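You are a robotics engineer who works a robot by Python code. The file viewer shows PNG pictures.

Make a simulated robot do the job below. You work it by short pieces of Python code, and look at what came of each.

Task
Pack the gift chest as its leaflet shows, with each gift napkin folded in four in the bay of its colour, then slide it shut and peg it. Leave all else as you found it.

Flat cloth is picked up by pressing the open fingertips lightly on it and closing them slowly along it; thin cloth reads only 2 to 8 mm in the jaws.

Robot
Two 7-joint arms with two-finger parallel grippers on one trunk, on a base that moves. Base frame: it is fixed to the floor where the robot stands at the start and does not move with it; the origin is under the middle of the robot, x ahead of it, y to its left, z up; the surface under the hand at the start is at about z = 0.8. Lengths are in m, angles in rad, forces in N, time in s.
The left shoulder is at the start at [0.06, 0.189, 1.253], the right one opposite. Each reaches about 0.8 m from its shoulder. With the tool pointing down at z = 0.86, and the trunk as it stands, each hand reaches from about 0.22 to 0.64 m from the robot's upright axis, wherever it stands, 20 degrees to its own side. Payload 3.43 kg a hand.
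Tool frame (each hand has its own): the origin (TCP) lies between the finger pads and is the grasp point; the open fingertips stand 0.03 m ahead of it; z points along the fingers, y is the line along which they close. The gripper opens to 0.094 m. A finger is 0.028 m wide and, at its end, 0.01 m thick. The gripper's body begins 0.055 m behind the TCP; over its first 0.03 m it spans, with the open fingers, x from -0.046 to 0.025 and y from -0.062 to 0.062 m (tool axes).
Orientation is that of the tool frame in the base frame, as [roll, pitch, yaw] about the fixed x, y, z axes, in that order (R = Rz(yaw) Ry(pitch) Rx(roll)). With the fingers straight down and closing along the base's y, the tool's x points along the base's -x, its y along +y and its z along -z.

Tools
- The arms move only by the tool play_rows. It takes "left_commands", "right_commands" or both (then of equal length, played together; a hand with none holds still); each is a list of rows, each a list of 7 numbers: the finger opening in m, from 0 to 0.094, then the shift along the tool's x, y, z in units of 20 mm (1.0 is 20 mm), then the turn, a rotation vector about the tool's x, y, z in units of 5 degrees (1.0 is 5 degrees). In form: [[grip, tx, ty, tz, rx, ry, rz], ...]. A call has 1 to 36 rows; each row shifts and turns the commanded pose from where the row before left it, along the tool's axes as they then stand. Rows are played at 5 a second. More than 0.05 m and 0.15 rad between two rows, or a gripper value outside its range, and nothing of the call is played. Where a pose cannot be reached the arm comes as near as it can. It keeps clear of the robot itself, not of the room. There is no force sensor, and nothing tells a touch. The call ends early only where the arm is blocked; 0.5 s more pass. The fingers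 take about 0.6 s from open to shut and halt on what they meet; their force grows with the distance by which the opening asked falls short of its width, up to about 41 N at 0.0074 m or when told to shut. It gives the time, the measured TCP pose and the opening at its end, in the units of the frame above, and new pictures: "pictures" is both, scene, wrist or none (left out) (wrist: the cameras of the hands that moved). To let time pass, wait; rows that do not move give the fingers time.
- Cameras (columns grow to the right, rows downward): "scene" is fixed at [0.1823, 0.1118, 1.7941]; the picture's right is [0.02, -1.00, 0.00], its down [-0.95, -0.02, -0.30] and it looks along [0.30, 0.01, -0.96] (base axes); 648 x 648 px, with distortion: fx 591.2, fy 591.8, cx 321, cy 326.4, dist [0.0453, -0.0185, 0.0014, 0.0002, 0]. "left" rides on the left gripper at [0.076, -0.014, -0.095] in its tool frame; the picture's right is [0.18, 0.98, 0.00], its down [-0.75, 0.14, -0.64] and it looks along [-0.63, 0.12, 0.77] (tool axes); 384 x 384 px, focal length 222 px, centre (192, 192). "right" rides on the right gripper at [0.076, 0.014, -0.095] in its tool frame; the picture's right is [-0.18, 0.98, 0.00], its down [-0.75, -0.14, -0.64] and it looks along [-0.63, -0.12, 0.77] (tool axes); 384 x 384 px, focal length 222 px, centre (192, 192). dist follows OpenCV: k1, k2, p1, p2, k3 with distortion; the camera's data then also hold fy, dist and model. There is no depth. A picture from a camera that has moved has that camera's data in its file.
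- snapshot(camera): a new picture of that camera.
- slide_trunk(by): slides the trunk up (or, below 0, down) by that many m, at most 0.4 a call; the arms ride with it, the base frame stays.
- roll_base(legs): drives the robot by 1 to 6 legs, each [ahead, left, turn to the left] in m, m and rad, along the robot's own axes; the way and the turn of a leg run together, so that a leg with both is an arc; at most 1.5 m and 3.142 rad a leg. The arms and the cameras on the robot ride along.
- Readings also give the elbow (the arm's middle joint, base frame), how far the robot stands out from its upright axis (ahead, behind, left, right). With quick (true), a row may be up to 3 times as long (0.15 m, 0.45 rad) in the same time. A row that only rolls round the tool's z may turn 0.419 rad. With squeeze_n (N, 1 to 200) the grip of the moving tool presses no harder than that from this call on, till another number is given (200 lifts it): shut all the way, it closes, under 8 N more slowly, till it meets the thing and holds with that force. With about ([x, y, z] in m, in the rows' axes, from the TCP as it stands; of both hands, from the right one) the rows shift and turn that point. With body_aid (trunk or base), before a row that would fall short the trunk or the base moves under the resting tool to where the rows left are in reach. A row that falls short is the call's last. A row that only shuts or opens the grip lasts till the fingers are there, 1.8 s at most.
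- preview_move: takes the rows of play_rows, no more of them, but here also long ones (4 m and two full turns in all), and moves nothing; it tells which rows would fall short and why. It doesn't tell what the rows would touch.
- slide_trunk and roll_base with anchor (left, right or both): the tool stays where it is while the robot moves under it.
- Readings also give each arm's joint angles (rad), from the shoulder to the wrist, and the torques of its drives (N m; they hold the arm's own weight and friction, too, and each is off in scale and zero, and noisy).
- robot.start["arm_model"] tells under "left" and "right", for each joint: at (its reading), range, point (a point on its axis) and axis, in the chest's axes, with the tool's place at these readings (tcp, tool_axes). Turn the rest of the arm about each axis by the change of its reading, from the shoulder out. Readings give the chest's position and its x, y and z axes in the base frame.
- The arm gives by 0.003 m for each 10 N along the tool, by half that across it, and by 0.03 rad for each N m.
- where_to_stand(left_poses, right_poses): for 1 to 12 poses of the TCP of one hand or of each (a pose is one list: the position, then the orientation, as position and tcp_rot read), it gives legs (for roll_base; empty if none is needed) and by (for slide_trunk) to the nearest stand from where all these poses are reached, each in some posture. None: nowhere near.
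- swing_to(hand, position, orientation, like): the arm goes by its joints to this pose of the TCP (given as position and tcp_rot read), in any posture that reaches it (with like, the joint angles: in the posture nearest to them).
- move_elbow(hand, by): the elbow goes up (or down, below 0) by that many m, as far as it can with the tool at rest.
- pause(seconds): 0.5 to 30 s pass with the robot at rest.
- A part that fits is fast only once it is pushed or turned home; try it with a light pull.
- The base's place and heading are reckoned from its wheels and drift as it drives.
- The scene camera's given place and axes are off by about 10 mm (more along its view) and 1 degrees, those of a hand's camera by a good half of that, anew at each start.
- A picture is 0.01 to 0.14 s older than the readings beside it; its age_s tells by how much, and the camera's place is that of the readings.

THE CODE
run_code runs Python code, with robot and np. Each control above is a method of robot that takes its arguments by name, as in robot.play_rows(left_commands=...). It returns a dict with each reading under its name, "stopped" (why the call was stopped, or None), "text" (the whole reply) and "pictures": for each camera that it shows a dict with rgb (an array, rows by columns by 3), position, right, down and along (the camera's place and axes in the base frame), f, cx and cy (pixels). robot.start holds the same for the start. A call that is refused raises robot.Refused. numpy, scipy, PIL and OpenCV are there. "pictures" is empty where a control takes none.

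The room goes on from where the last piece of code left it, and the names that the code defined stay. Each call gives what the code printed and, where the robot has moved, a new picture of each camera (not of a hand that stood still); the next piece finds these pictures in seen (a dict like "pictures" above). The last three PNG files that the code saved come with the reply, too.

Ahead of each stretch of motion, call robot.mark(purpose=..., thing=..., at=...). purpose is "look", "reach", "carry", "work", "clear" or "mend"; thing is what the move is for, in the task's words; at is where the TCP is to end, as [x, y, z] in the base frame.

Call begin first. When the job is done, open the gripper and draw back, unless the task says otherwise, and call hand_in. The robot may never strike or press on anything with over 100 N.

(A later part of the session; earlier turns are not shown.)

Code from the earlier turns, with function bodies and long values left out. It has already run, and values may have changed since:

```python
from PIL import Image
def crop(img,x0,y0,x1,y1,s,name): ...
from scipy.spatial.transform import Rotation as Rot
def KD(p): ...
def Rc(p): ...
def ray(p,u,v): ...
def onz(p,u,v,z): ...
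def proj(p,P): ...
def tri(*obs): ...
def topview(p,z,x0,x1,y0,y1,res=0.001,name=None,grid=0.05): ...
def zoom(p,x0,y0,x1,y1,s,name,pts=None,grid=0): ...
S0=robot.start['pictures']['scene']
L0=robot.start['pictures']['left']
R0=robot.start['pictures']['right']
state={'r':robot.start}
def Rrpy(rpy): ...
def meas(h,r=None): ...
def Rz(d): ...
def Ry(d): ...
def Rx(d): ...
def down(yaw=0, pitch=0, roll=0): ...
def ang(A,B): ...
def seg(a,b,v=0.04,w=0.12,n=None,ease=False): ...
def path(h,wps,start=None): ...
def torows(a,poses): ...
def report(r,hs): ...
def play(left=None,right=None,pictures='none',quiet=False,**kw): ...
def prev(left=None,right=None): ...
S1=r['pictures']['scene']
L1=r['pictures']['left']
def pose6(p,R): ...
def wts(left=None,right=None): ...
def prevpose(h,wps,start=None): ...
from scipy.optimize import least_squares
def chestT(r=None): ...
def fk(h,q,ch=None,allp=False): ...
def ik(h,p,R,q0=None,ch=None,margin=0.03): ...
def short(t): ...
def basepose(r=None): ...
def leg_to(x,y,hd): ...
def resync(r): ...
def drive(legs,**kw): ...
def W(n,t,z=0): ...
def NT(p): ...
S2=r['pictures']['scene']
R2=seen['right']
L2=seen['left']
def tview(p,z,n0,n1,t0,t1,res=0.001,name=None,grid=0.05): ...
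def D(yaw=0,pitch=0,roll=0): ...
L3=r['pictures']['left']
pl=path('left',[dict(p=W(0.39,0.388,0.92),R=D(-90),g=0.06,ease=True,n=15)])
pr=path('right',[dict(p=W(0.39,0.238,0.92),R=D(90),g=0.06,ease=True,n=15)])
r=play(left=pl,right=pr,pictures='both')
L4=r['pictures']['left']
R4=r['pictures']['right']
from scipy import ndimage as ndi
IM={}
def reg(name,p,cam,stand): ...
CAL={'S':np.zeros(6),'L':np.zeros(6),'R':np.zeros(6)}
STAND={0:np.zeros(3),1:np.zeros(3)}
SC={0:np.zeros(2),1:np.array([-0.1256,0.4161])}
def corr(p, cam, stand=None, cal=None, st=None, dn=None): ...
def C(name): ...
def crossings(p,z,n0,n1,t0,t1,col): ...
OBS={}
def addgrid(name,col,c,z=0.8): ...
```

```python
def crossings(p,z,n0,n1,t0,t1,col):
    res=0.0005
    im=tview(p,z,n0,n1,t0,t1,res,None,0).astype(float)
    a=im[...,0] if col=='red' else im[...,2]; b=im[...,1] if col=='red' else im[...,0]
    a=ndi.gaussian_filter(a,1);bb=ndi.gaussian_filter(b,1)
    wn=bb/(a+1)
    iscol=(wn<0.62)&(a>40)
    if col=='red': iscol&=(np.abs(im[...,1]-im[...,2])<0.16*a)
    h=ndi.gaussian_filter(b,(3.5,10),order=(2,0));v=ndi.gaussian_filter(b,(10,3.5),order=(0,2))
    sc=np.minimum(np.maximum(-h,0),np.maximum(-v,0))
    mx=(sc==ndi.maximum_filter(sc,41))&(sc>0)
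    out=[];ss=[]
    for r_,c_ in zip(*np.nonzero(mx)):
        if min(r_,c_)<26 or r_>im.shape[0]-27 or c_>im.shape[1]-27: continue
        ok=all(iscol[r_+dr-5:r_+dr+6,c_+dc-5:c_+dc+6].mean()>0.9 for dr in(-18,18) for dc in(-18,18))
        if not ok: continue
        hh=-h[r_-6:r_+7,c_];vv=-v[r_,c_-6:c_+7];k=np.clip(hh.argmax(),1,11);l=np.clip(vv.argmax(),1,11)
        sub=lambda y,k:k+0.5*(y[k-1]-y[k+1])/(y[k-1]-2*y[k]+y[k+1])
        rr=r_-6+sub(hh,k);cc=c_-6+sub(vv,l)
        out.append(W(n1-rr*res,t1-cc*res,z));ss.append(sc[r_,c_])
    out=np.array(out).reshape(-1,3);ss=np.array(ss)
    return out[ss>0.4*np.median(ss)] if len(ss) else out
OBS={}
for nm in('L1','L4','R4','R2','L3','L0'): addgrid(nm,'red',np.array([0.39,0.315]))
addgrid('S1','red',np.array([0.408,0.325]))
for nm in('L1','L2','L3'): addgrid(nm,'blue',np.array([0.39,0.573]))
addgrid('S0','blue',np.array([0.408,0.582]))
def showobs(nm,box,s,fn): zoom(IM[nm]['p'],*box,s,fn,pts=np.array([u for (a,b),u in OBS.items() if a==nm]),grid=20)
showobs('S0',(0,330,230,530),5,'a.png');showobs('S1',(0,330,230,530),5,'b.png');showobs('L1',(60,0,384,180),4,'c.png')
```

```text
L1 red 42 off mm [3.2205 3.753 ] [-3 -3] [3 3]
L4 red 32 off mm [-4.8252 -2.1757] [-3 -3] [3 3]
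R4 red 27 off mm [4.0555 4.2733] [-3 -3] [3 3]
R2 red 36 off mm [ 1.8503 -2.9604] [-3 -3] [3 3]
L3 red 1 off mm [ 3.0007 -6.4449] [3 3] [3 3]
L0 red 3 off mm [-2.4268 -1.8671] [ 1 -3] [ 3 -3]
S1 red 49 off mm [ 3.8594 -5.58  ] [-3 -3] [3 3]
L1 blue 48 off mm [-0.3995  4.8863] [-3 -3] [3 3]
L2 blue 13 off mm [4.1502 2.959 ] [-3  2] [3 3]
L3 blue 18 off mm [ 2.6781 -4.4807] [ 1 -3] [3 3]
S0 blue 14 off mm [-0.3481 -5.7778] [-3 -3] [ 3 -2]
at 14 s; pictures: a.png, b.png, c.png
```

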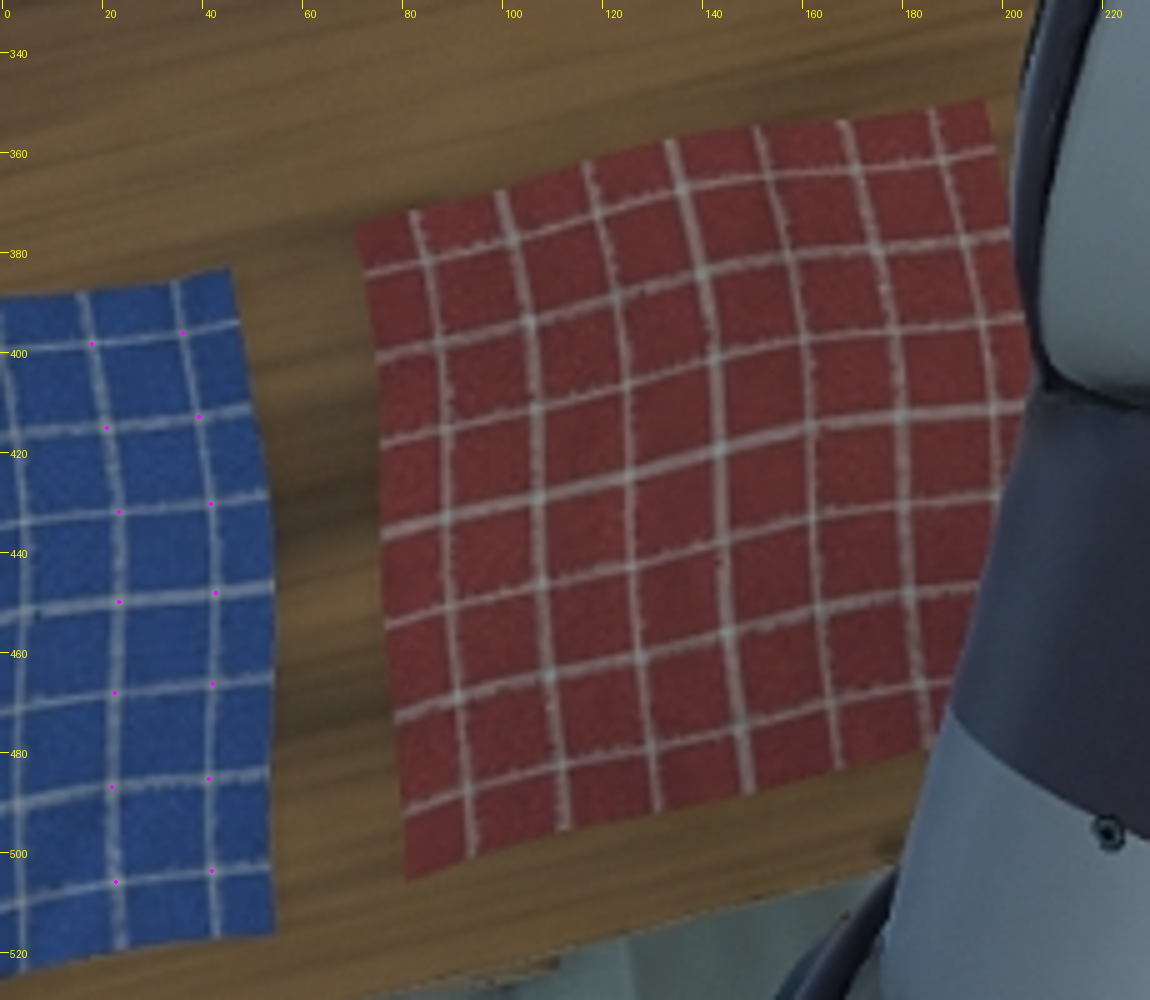

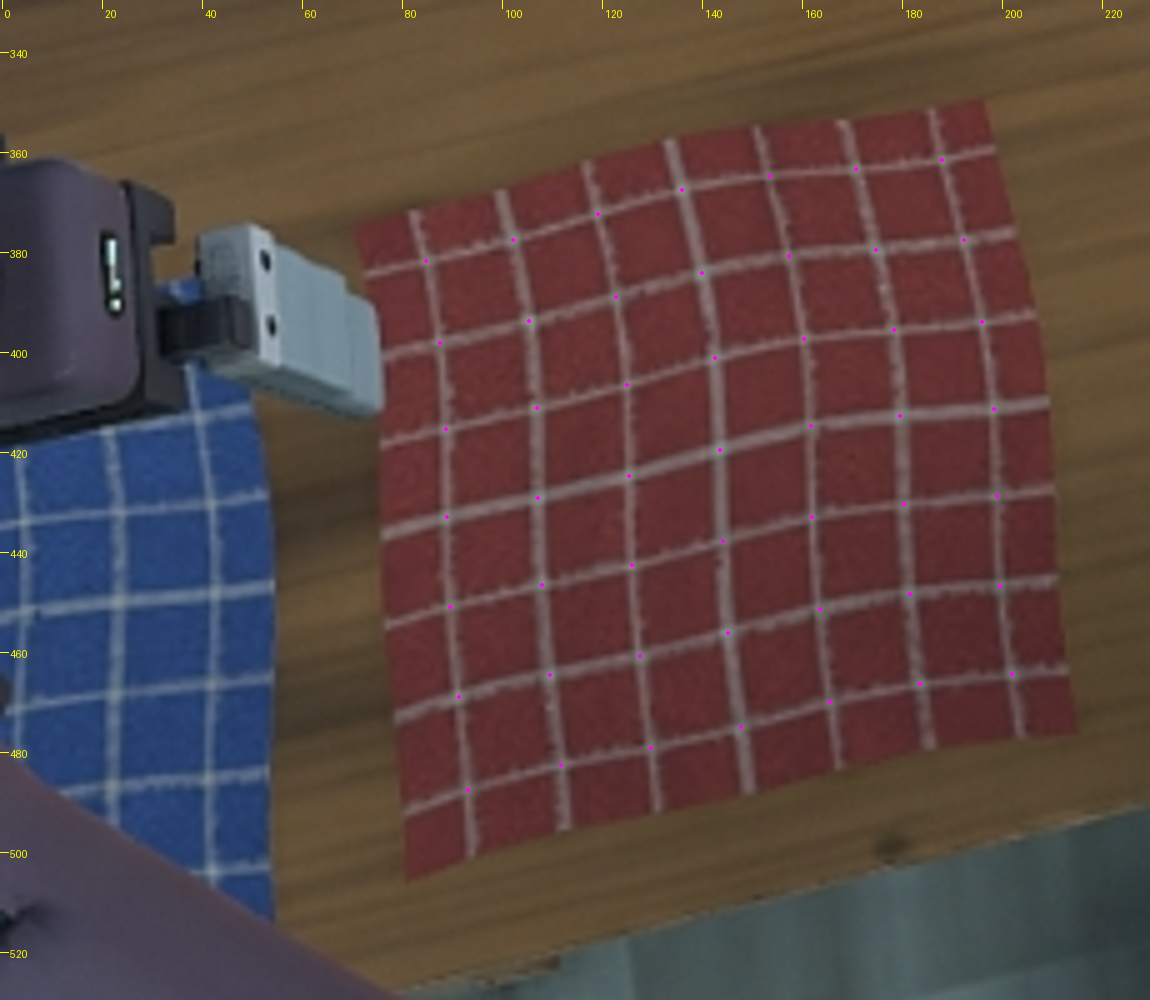

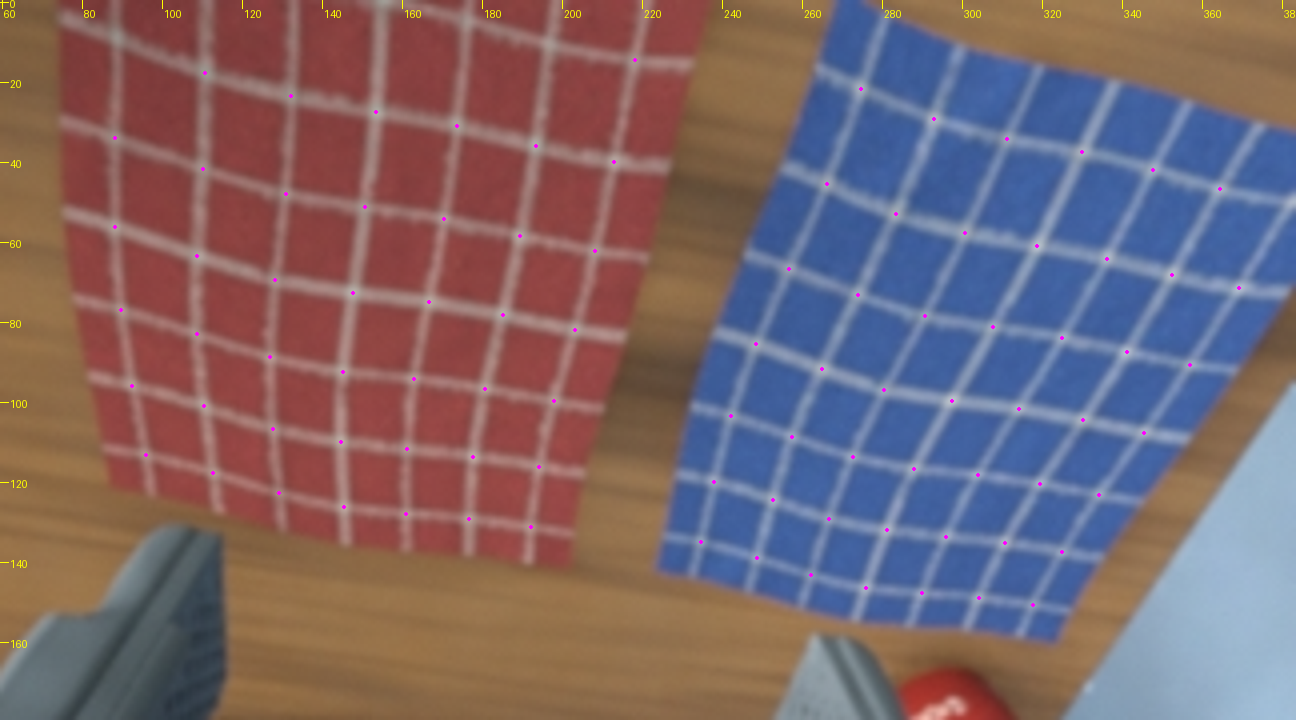

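```python
def toolpts(p,hand,r,P):
    o,R=meas(hand,r); return proj(p,o+np.array(P)@R.T)
def montage(items,name,cols=2):
    ims=[]
    for p,box,s,pts in items:
        zoom(p,*box,s,'_t.png',pts=pts,grid=10); ims.append(Image.open('_t.png').copy())
    w=max(i.width for i in ims);h=max(i.height for i in ims)
    M=Image.new('RGB',(w*cols,h*(-(-len(ims)//cols))))
    for k,i in enumerate(ims): M.paste(i,((k%cols)*w,(k//cols)*h))
    import os;os.remove('_t.png');M.save(name)
tips=lambda w:[[sx*0.014,sy*w/2,0.03] for sx in(1,-1) for sy in(1,-1)]
r4=state['r']
a=toolpts(L0,'left',robot.start,tips(0.094));b=toolpts(L4,'left',r4,tips(0.0597))
montage([(L0,(85,120,145,200),8,a),(L0,(230,140,290,220),8,a),(L4,(110,120,170,200),8,b),(L4,(210,140,270,220),8,b)],'a.png')
a=toolpts(R0,'right',robot.start,tips(0.094));b=toolpts(R4,'right',r4,tips(0.0596))
montage([(R2,(85,140,145,220),8,a),(R0,(230,120,290,200),8,a),(R4,(110,140,170,220),8,b),(R4,(210,120,270,200),8,b)],'b.png')
zoom(S2,330,190,580,410,6,'c.png',grid=10)
```

```text
at 14 s; pictures: a.png, b.png, c.png
```

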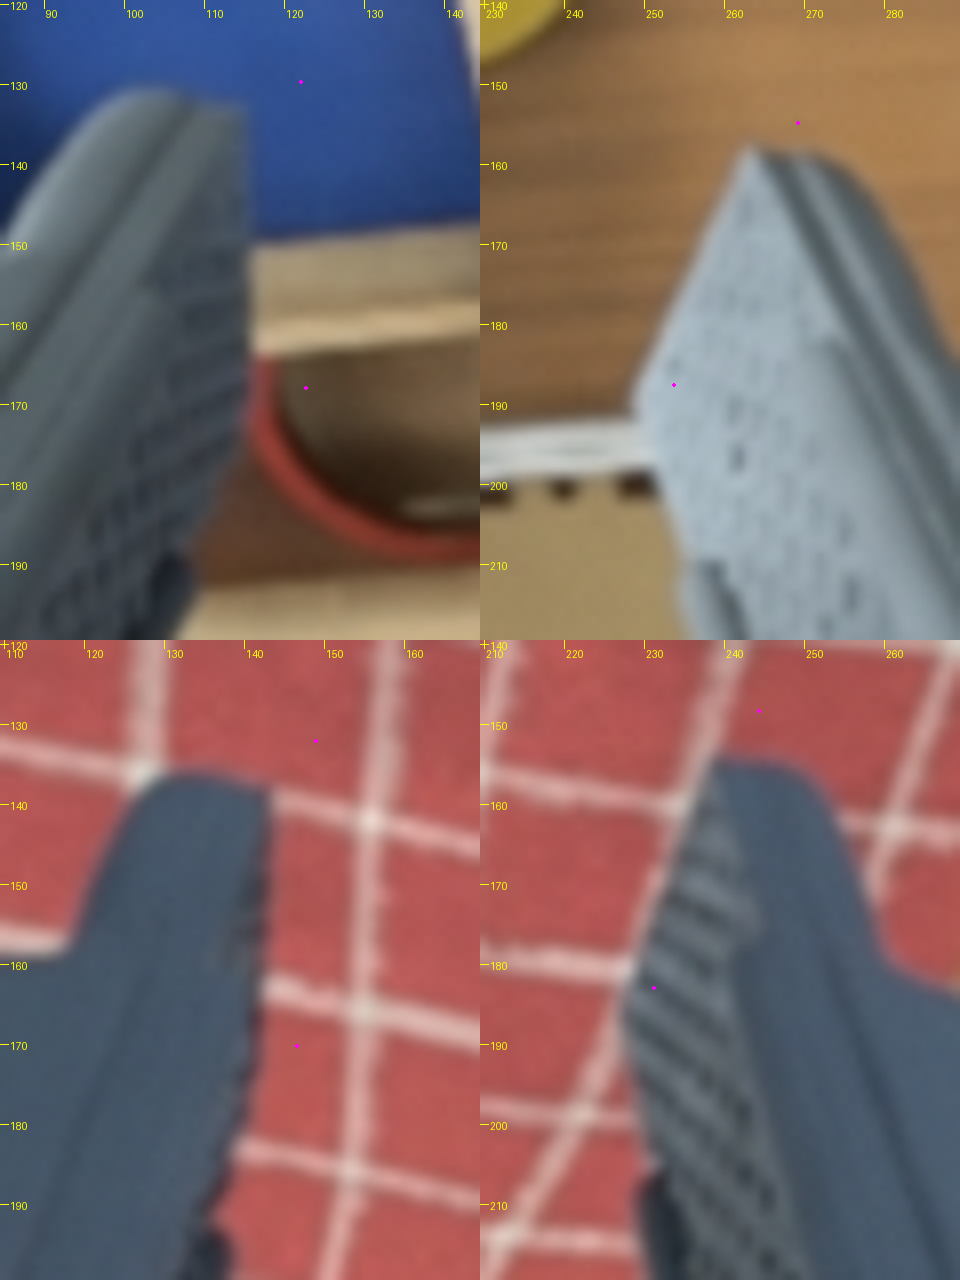

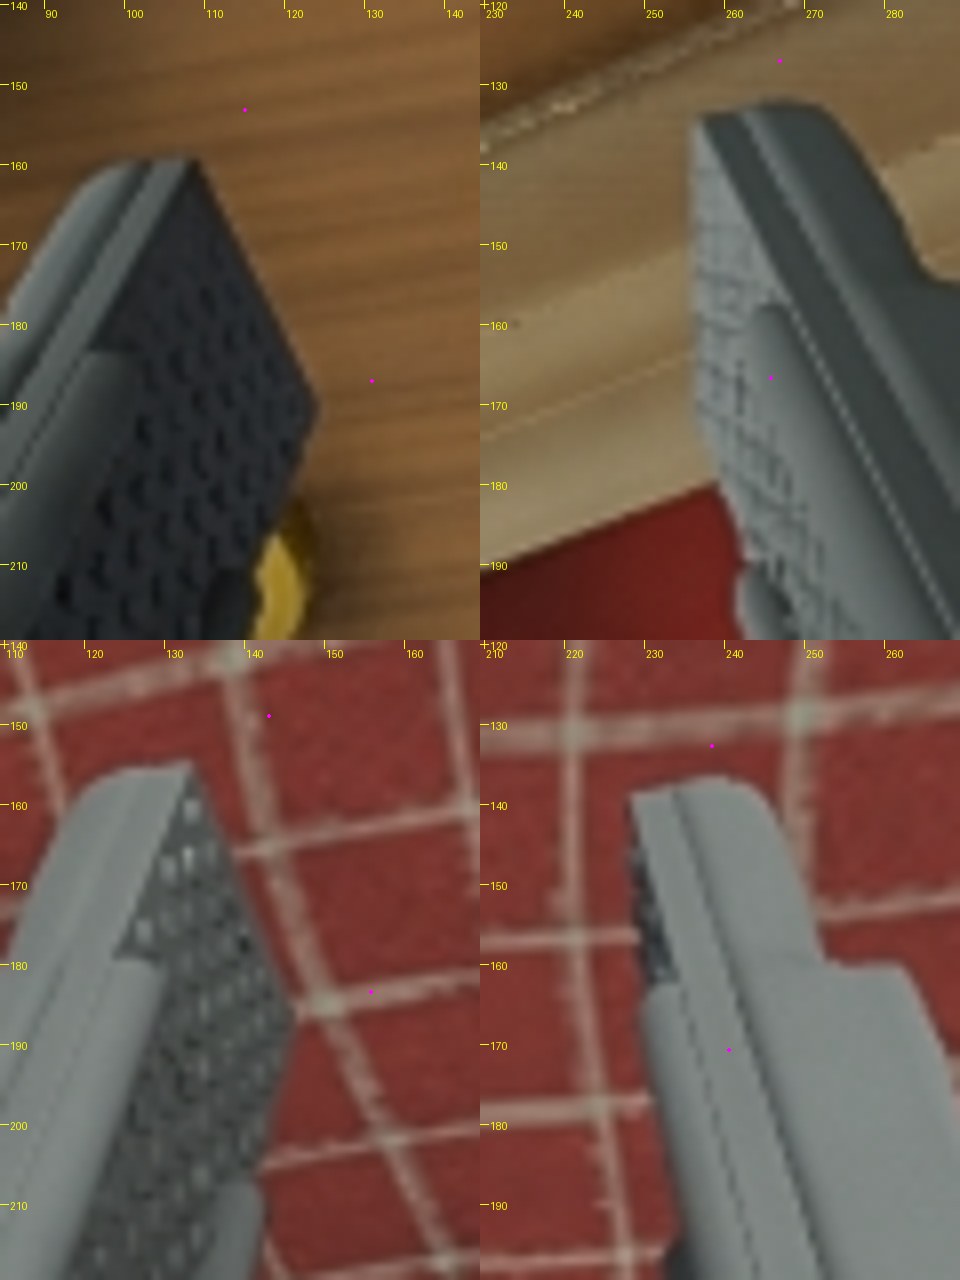

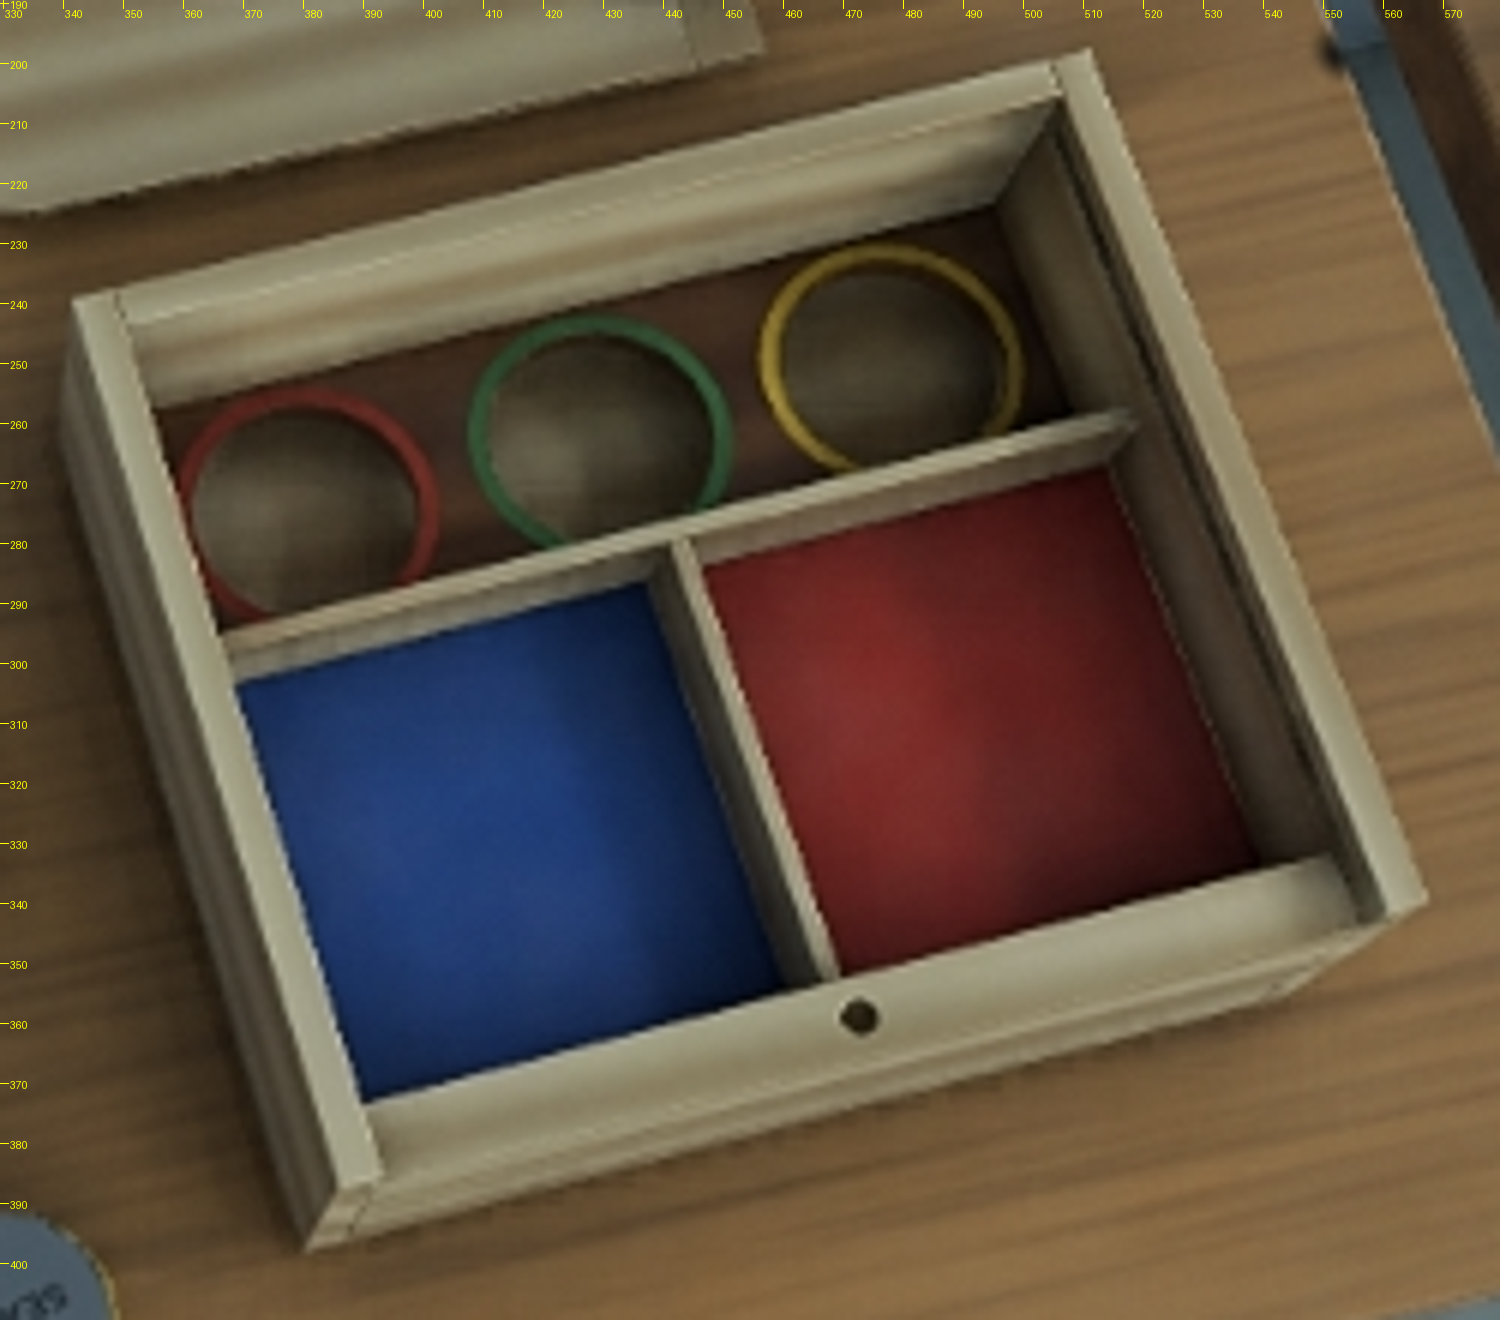

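```python
montage([(L0,(100,0,160,60),10,None),(L0,(150,185,210,245),10,None),(R0,(155,150,215,220),10,None),(R0,(275,130,335,190),10,None)],'a.png')
montage([(L0,(180,170,240,230),10,None),(S2,(285,220,345,280),10,None),(L1,(145,165,205,225),10,None),(S2,(60,270,120,330),10,None)],'b.png')
montage([(L3,(50,120,110,180),10,None),(R4,(20,210,80,270),10,None),(R0,(40,115,100,175),10,None),(S2,(588,360,648,420),10,None)],'c.png')
```

```text
at 14 s; pictures: a.png, b.png, c.png
```

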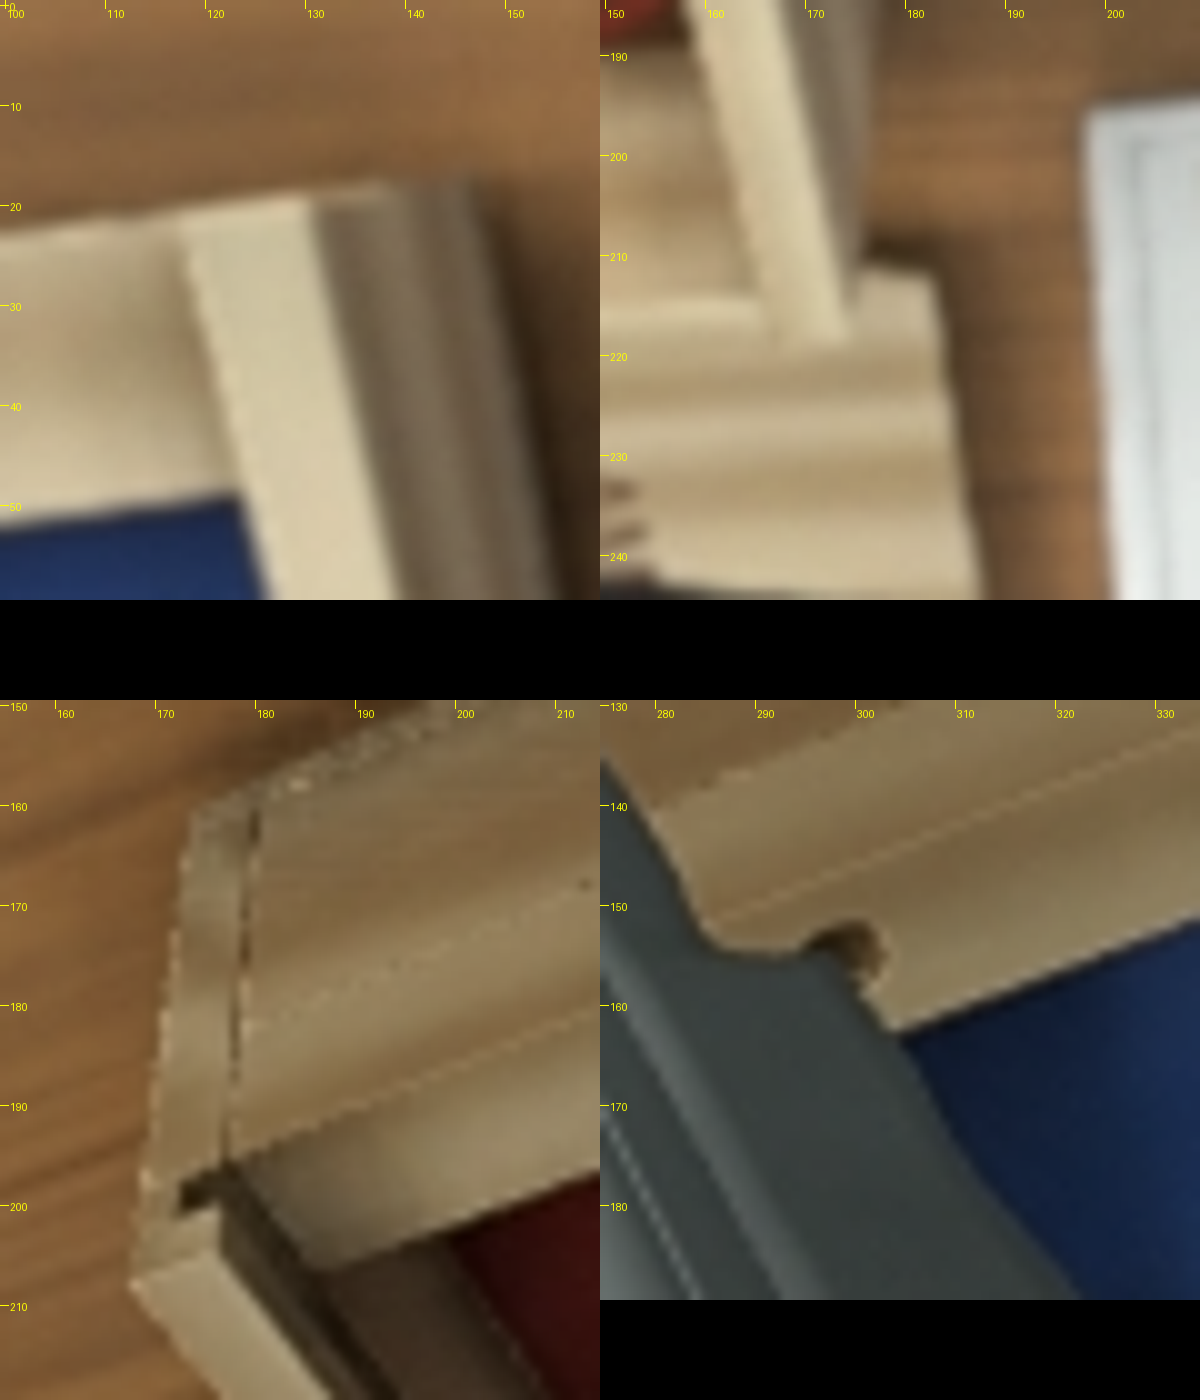

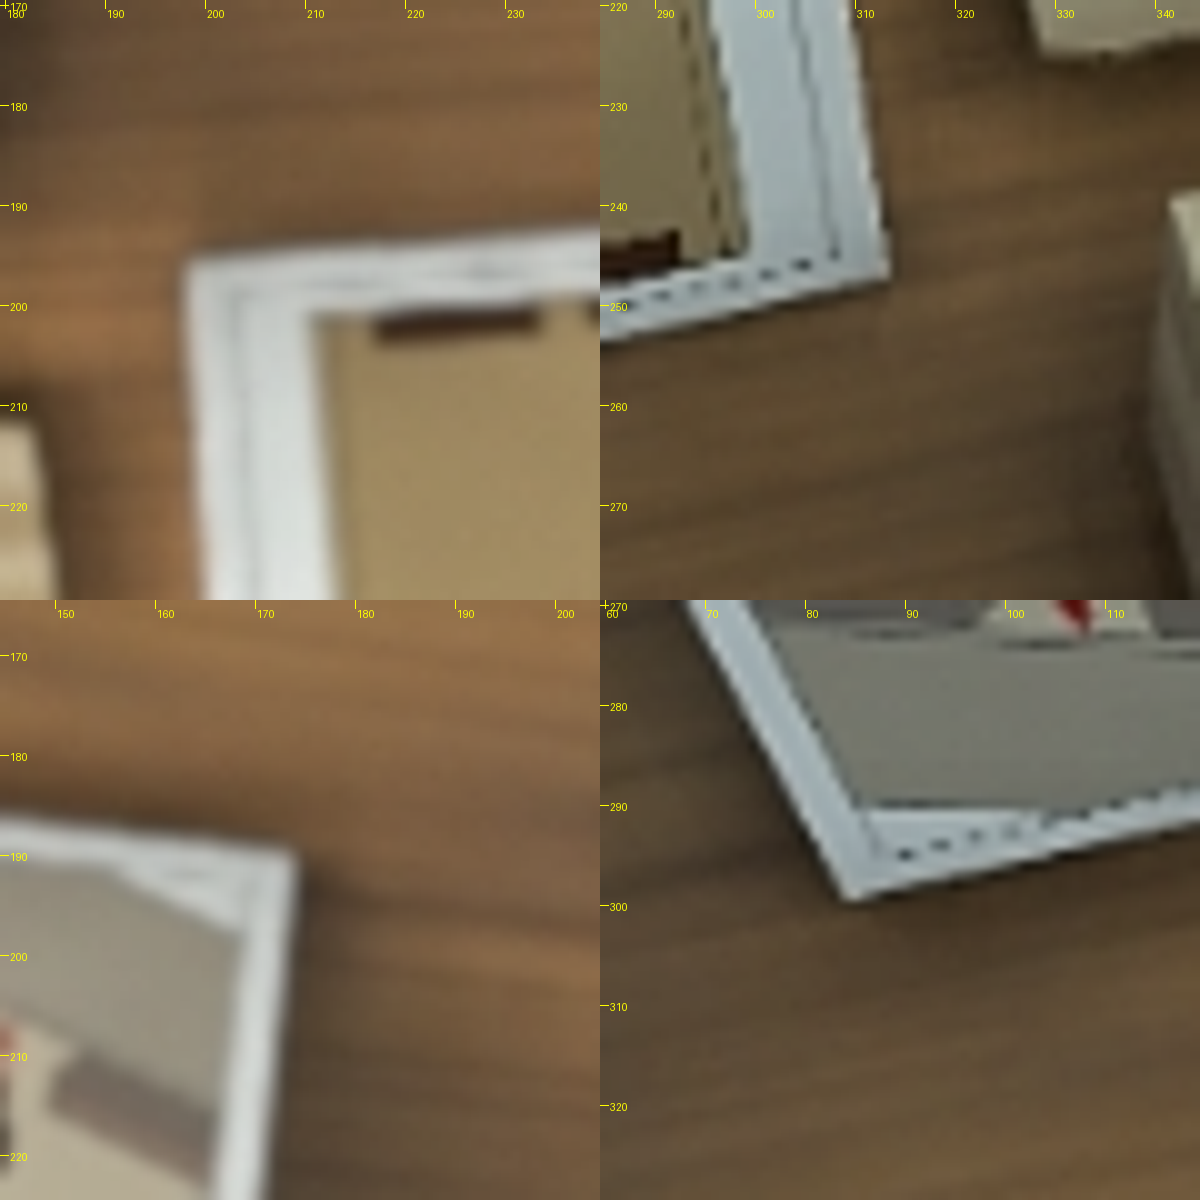

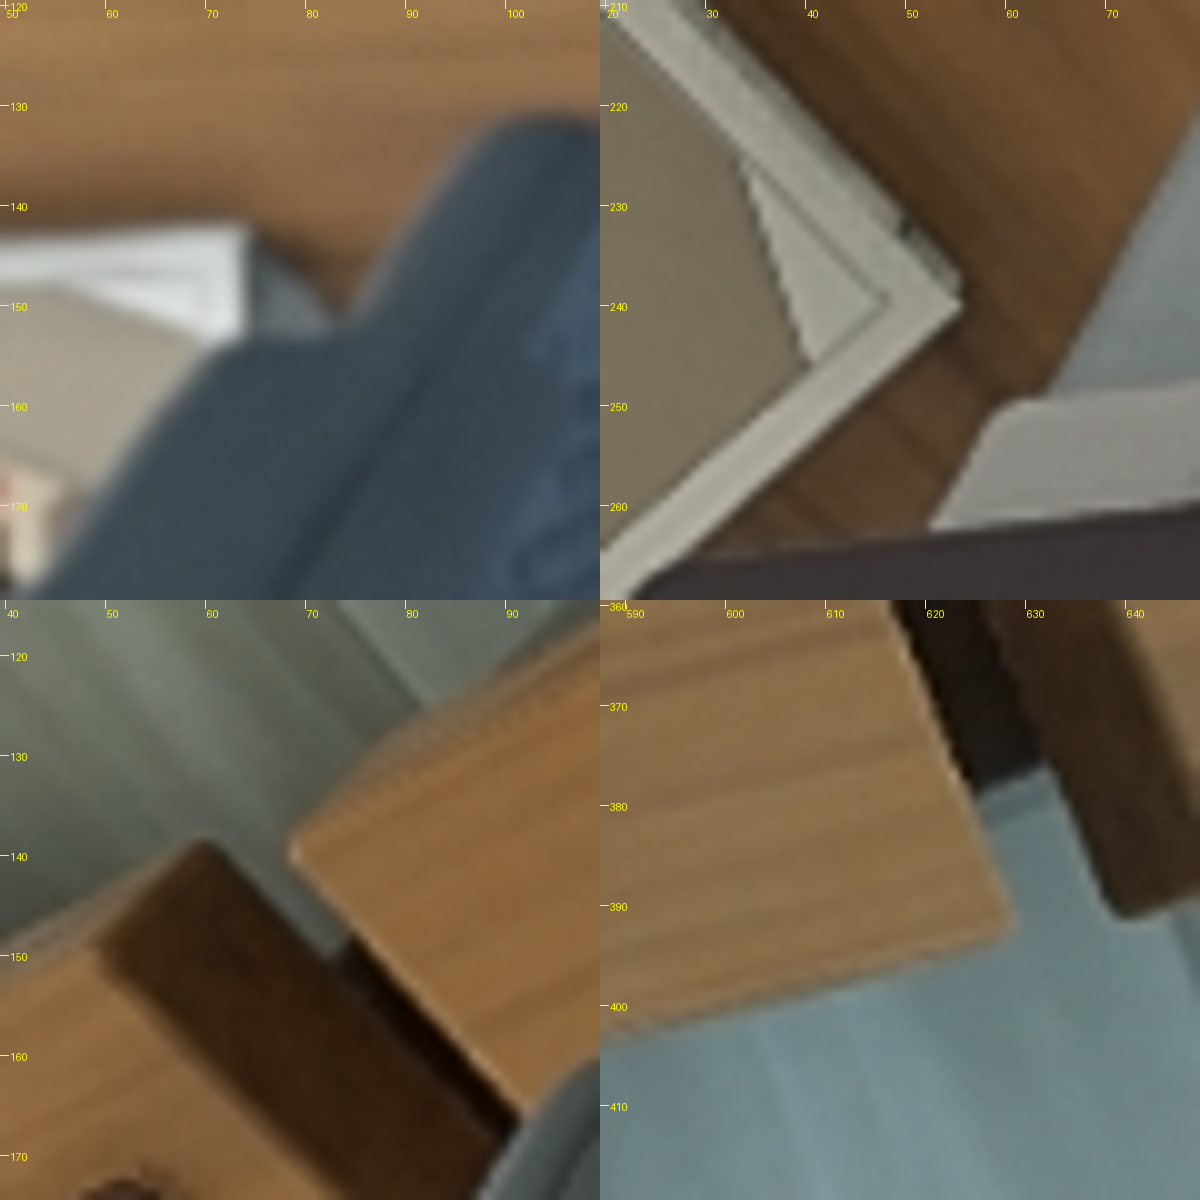

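```python
MAN={'cFLt':{'S1':(385.7,387),'L0':(130.5,20)},'cFLti':{'S1':(393,385),'L0':(117.5,21.7)},'cFLb':{'S1':(380.5,397.7),'L0':(146.8,17.3)},
'cBLt':{'S1':(341.3,239.3),'L0':(174.7,218.7)},'cFRt':{'S1':(567.5,339.5),'R0':(167.4,208.2)},'cFRb':{'S1':(542.5,355.5),'R0':(174,160.5)},
'hole':{'S1':(472.8,358.8),'R0':(298.7,155.3)},'lfR':{'S1':(313.5,247),'L0':(198,195.5)},'lfL':{'S1':(84,299.8),'L1':(174.4,189.8),'L3':(74.3,142.3),'R4':(55.8,240)},
'tFR':{'S1':(629.5,392.5),'R0':(68,139.7)},'lidc':{'S1':(328.7,224.3),'L0':(182.7,212)}}
for k,d in MAN.items():
    for im,uv in d.items(): OBS[(im,k)]=np.array(uv,float)
ONTAB={'cFLb','cFRb','tFR'}
FING={'L':[(0.094,1,-1,115.2,132.3),(0.094,-1,-1,116,172),(0.094,1,1,263,157.3),(0.094,-1,1,248.5,190),(0.0597,1,-1,143.6,138),(0.0597,1,1,238.3,154),(0.0597,-1,1,227,185.5)],
'R':[(0.094,1,-1,108.7,159),(0.094,-1,-1,124.5,190.5),(0.094,1,1,256.3,134.3),(0.094,-1,1,256.3,172),(0.0596,1,-1,133.3,154.5),(0.0596,-1,-1,146.5,186),(0.0596,1,1,228.2,138.5)]}
# nominal camera in the tool frame, averaged over readings
def camintool(p,hand,r):
    o,R=meas(hand,r);q=dict(p);q['position']=R.T@(np.array(p['position'])-o)
    for k in('right','down','along'): q[k]=R.T@np.array(p[k])
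    return q
for h,ps in(('left',[(L0,robot.start),(L4,r4)]),('right',[(R0,robot.start),(R4,r4)])):
    for p,r_ in ps: q=camintool(p,h,r_);print(h,q['position'],q['right'],q['along'])
CT={'L':camintool(L4,'left',r4),'R':camintool(R4,'right',r4)}
def fproj(p,P):
    Q=(np.atleast_2d(P)-p['position'])@np.array([p['right'],p['down'],p['along']]).T
    x=Q[:,0]/Q[:,2];y=Q[:,1]/Q[:,2]
    if 'dist' in p:
        Dd=p['dist'];r2=x*x+y*y;k=1+Dd[0]*r2+Dd[1]*r2*r2
        x,y=x*k+2*Dd[2]*x*y+Dd[3]*(r2+2*x*x),y*k+Dd[2]*(r2+2*y*y)+2*Dd[3]*x*y
    return np.stack([p['f']*x+p['cx'],p.get('fy',p['f'])*y+p['cy']],1)
PT={};ZT=[0.8,0.802]
def BA(verbose=True):
    from collections import Counter
    cnt=Counter(b for a,b in OBS);pts=[k for k in cnt if cnt[k]>=2]
    ims=sorted({a for a,b in OBS if b in pts});sts=[s for s in STAND if s!=0]
    pi={k:i for i,k in enumerate(pts)}
    P0=np.array([PT[k] if k in PT else tri(*[(C(a),*u) for (a,b),u in OBS.items() if b==k])[0] for k in pts])
    grid=np.array([k.startswith(('red','blue')) for k in pts]);tab=np.array([k in ONTAB for k in pts])
    P0[grid,2]=ZT[1]
    ob={im:([pi[b] for (a,b) in OBS if a==im and b in pi],np.array([u for (a,b),u in OBS.items() if a==im and b in pi])) for im in ims}
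    sig={im:np.where(grid[ob[im][0]],0.35,0.6)[:,None] for im in ims}
    x0=np.r_[CAL['S'],CAL['L'],CAL['R'],np.concatenate([STAND[s] for s in sts]),np.zeros(6*len(ims)),ZT,0.0135,0.03,0,P0.ravel()]
    o1=18;o2=o1+3*len(sts);o3=o2+6*len(ims);o4=o3+5
    def unpack(x): return {'S':x[:6],'L':x[6:12],'R':x[12:18]},{0:np.zeros(3),**{s:x[o1+3*i:o1+3*i+3] for i,s in enumerate(sts)}},x[o2:o3].reshape(-1,6),x[o3:o4],x[o4:].reshape(-1,3)
    def f(x,det=False):
        cal,st,dn,m,P=unpack(x);res=[];info={}
        for j,im in enumerate(ims):
            i=IM[im];q=corr(i['p'],i['cam'],i['stand'],cal[i['cam']],st[i['stand']],dn[j])
            e=fproj(q,P[ob[im][0]])-ob[im][1];res.append((e/sig[im]).ravel());info[im]=e
            res.append(dn[j]/(np.r_[[0.002]*3,[0.0006]*3]*(0.001 if i['cam']=='S' else 1)))
        for c in'LR':
            F=np.array(FING[c]);q=corr(CT[c],c,None,cal[c])
            e=fproj(q,np.c_[F[:,1]*m[2],F[:,2]*(F[:,0]/2+m[4]),np.full(len(F),m[3])])-F[:,3:];res.append((e/0.6).ravel());info['f'+c]=e
        res+=[cal['S']/np.r_[[0.015]*3,[0.01]*3],cal['L']/np.r_[[0.009]*3,[0.005]*3],cal['R']/np.r_[[0.009]*3,[0.005]*3]]
        res+=[st[s]/np.array([0.02,0.02,0.03]) for s in sts]
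        res+=[(P[grid,2]-m[1])/0.0004,(P[tab,2]-m[0])/0.001,np.array([(m[1]-m[0]-0.002)/0.0015,(m[2]-0.0135)/0.001,(m[3]-0.03)/0.0005,m[4]/0.0005])]
        return info if det else np.concatenate(res)
    s=least_squares(f,x0,loss='soft_l1',f_scale=1.5,x_scale=0.001,max_nfev=25)
    cal,st,dn,m,P=unpack(s.x);CAL.update({k:v.copy() for k,v in cal.items()});STAND.update({k:v.copy() for k,v in st.items()});ZT[:]=m[:2]
    for k in pts: PT[k]=P[pi[k]].copy()
    if verbose:
        sd=np.sqrt(np.diag(np.linalg.pinv(s.jac.T@s.jac)))
        for i,k in enumerate('SLR'): print(k,'deg',np.degrees(CAL[k][:3]),'mm',CAL[k][3:]*1000,'sd',np.round(np.degrees(sd[6*i:6*i+3]),2),np.round(sd[6*i+3:6*i+6]*1000,1))
        print('stands',STAND);print('ztab,zcloth,finger',m,'sd',sd[o3:o4])
        print({k:round(float(np.sqrt((e**2).mean())),2) for k,e in f(s.x,True).items()})
        print({im:np.round(np.r_[dn[j][:3]*1000,dn[j][3:]*1000],1).tolist() for j,im in enumerate(ims) if IM[im]['cam']!='S'})
import time;t0=time.time();BA();print(time.time()-t0)
for k in MAN: print(k,NT(PT[k]))
```

```text
left [ 0.078  -0.0165 -0.0961] [ 0.1847  0.9828 -0.0018] [-0.6329  0.1203  0.7648]
left [ 0.0755 -0.0148 -0.0948] [0.1812 0.9834 0.0019] [-0.6314  0.1149  0.7669]
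right [ 0.0754  0.0141 -0.0932] [-0.1851  0.9827  0.0001] [-0.6328 -0.1193  0.7651]
right [ 0.0763  0.0132 -0.0943] [-0.1841  0.9829 -0.0001] [-0.6325 -0.1184  0.7656]
S deg [-0.3085  0.1764 -0.8278] mm [ 0.0039  2.7989 -6.2884] sd [0.26 0.21 0.19] [5.  4.8 3.2]
L deg [0.0311 0.1653 0.0794] mm [ 2.826  -1.6939 -2.7201] sd [0.15 0.13 0.11] [0.4 0.8 1.2]
R deg [ 0.0529 -0.0395 -0.1202] mm [ 6.5284 -1.9916 -2.4812] sd [0.15 0.16 0.12] [0.5 0.8 1.2]
stands {0: array([0., 0., 0.]), 1: array([ 0.0082, -0.0048,  0.0126])}
ztab,zcloth,finger [0.7991 0.8017 0.0136 0.0289 0.0001] sd [0.0021 0.0013 0.0002 0.0011 0.0002]
{'L0': 1.17, 'L1': 0.62, 'L2': 0.13, 'L3': 0.1, 'L4': 0.09, 'R0': 0.81, 'R2': 1.63, 'R4': 0.08, 'S0': 1.37, 'S1': 1.41, 'fL': 0.75, 'fR': 0.51}
{'L0': [-4.9, -4.2, 7.5, -2.9, 1.0, 0.3], 'L1': [-5.0, 1.4, -2.5, -7.5, 2.3, 5.6], 'L2': [3.3, -3.6, -0.9, -1.1, -0.1, -0.4], 'L3': [1.3, -0.8, -1.1, -0.7, -0.1, -0.1], 'L4': [2.2, 2.8, -0.8, 0.3, 0.0, -0.5], 'R0': [-1.2, -1.2, -0.1, -0.6, 0.4, 1.1], 'R2': [1.4, 0.8, 0.9, 0.9, -0.3, -0.4], 'R4': [-0.8, -1.1, -0.9, -0.3, 0.7, -0.1]}
21.229485750198364
cFLt [ 0.3359 -0.0568  1.0069]
cFLti [ 0.3364 -0.067   0.9951]
cFLb [ 0.3373 -0.0622  0.9171]
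cBLt [ 0.6186 -0.0722  0.8836]
cFRt [ 0.3681 -0.3856  0.8812]
cFRb [ 0.3708 -0.3888  0.7625]
hole [ 0.3696 -0.2207  0.8696]
lfR [ 0.6692 -0.0328  0.7637]
lfL [0.6305 0.3897 0.8054]
tFR [ 0.261  -0.4928  0.7989]
lidc [ 0.6974 -0.0692  0.7873]
at 14 s; pictures: none, as the robot has not moved
```

```python
def resid(th=1.0):
    for (a,b),u in OBS.items():
        if b in PT:
            e=fproj(C(a),PT[b])[0]-u
            if np.linalg.norm(e)>th: print(a,b,np.round(e,1),end='; ')
    print()
for nm in ('S0','S1','R2','L0','R0'):
    print(nm,[(b,np.round(fproj(C(a),PT[b])[0]-u,1).tolist()) for (a,b),u in OBS.items() if a==nm and b in PT])
```

```text
S0 [('blue3_-2', [0.0, -0.2]), ('blue3_-3', [0.0, -0.2]), ('blue2_-2', [-0.1, -0.2]), ('blue2_-3', [-0.0, -0.1]), ('blue1_-2', [-0.2, -0.1]), ('blue1_-3', [-0.1, -0.1]), ('blue0_-2', [0.7, 0.0]), ('blue0_-3', [-0.0, 0.0]), ('blue-1_-2', [-0.0, 0.0]), ('blue-1_-3', [-0.0, 0.0]), ('blue-2_-2', [1.6, -0.2]), ('blue-2_-3', [4.3, -0.8]), ('blue-3_-2', [-0.7, -0.2]), ('blue-3_-3', [4.9, -2.3])]
S1 [('red3_0', [0.1, -0.1]), ('red3_1', [0.1, -0.2]), ('red3_-1', [0.2, -0.0]), ('red3_2', [0.1, 0.0]), ('red3_3', [0.1, 0.0]), ('red3_-2', [0.2, 0.2]), ('red3_-3', [0.2, 0.3]), ('red2_0', [0.1, -0.0]), ('red2_1', [0.1, 0.0]), ('red2_-1', [0.2, -0.0]), ('red2_2', [0.0, 0.0]), ('red2_3', [0.0, 0.0]), ('red2_-2', [0.1, 0.2]), ('red2_-3', [0.1, 0.3]), ('red1_0', [0.2, 0.1]), ('red1_-1', [0.1, 0.1]), ('red1_1', [0.0, 0.1]), ('red1_3', [-0.1, 0.0]), ('red1_2', [0.1, 0.0]), ('red1_-2', [0.2, 0.1]), ('red1_-3', [0.1, 0.4]), ('red0_-1', [0.1, 0.0]), ('red0_3', [-0.2, 0.0]), ('red0_0', [0.1, 0.0]), ('red0_2', [0.0, 0.0]), ('red0_1', [0.1, 0.0]), ('red0_-2', [0.2, 0.1]), ('red0_-3', [-0.0, 0.1]), ('red-1_-1', [-0.0, 0.1]), ('red-1_0', [-0.0, 0.1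]), ('red-1_3', [-0.1, -0.0]), ('red-1_2', [-0.0, 0.1]), ('red-1_1', [0.1, 0.0]), ('red-1_-2', [0.0, 0.1]), ('red-1_-3', [0.0, 0.1]), ('red-2_-1', [-0.0, 0.0]), ('red-2_3', [-0.1, -0.1]), ('red-2_2', [-0.0, -0.1]), ('red-2_0', [0.0, 0.0]), ('red-2_1', [-0.0, 0.0]), ('red-2_-2', [0.0, -0.1]), ('red-2_-3', [0.1, 0.0]), ('red-3_2', [-0.1, -0.1]), ('red-3_3', [-0.0, -0.2]), ('red-3_-1', [0.0, 0.0]), ('red-3_1', [-0.0, -0.1]), ('red-3_0', [-2.9, -8.2]), ('red-3_-2', [0.1, 0.0]), ('red-3_-3', [-0.0, 0.0]), ('cFLt', [-3.8, -2.6]), ('cFLti', [-4.9, -0.8]), ('cFLb', [-1.7, -3.2]), ('cBLt', [1.1, -3.0]), ('cFRt', [0.0, -1.5]), ('cFRb', [-0.7, -1.4]), ('hole', [-6.4, 1.0]), ('lfR', [0.2, -3.0]), ('lfL', [0.1, -0.1]), ('tFR', [0.5, 5.4]), ('lidc', [0.6, -2.8])]
R2 [('red3_3', [0.9, -0.5]), ('red3_-2', [0.8, -0.5]), ('red3_-3', [0.8, -0.5]), ('red2_2', [1.1, -0.5]), ('red2_3', [1.1, -0.5]), ('red2_-2', [0.9, -0.4]), ('red2_-3', [0.8, -0.5]), ('red1_1', [1.0, -0.5]), ('red1_3', [1.2, -0.5]), ('red1_2', [1.2, -0.5]), ('red1_-2', [1.0, -0.5]), ('red1_-3', [0.9, -0.5]), ('red0_3', [1.4, -0.5]), ('red0_2', [1.3, -0.6]), ('red0_1', [1.1, -0.6]), ('red0_-2', [0.9, -0.5]), ('red0_-3', [0.9, -0.5]), ('red-1_-1', [1.2, -0.6]), ('red-1_3', [1.4, -0.6]), ('red-1_0', [1.3, -0.6]), ('red-1_2', [1.4, -0.6]), ('red-1_1', [1.3, -0.7]), ('red-1_-2', [1.2, -0.7]), ('red-1_-3', [1.0, -0.7]), ('red-2_-1', [1.3, -0.8]), ('red-2_2', [1.6, -0.8]), ('red-2_0', [1.4, -0.8]), ('red-2_1', [1.4, -0.8]), ('red-2_-2', [1.4, -0.7]), ('red-2_-3', [1.1, -0.7]), ('red-3_2', [1.7, -0.8]), ('red-3_-1', [1.4, -0.9]), ('red-3_1', [1.6, -0.9]), ('red-3_0', [2.8, 12.9]), ('red-3_-2', [1.3, -0.8]), ('red-3_-3', [1.2, -0.8])]
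L0 [('red3_-3', [-2.9, 4.8]), ('red2_-3', [-3.2, 5.5]), ('red1_-3', [-3.4, 6.2]), ('cFLt', [-5.0, 3.1]), ('cFLti', [-4.6, 2.8]), ('cFLb', [-3.2, 2.3]), ('cBLt', [-0.9, 0.2]), ('lfR', [-1.7, -0.3]), ('lidc', [-1.1, -0.3])]
R0 [('cFRt', [-0.7, -0.3]), ('cFRb', [-1.9, 0.6]), ('hole', [-2.0, 1.5]), ('tFR', [0.8, 1.6])]
at 14 s; pictures: none, as the robot has not moved
```

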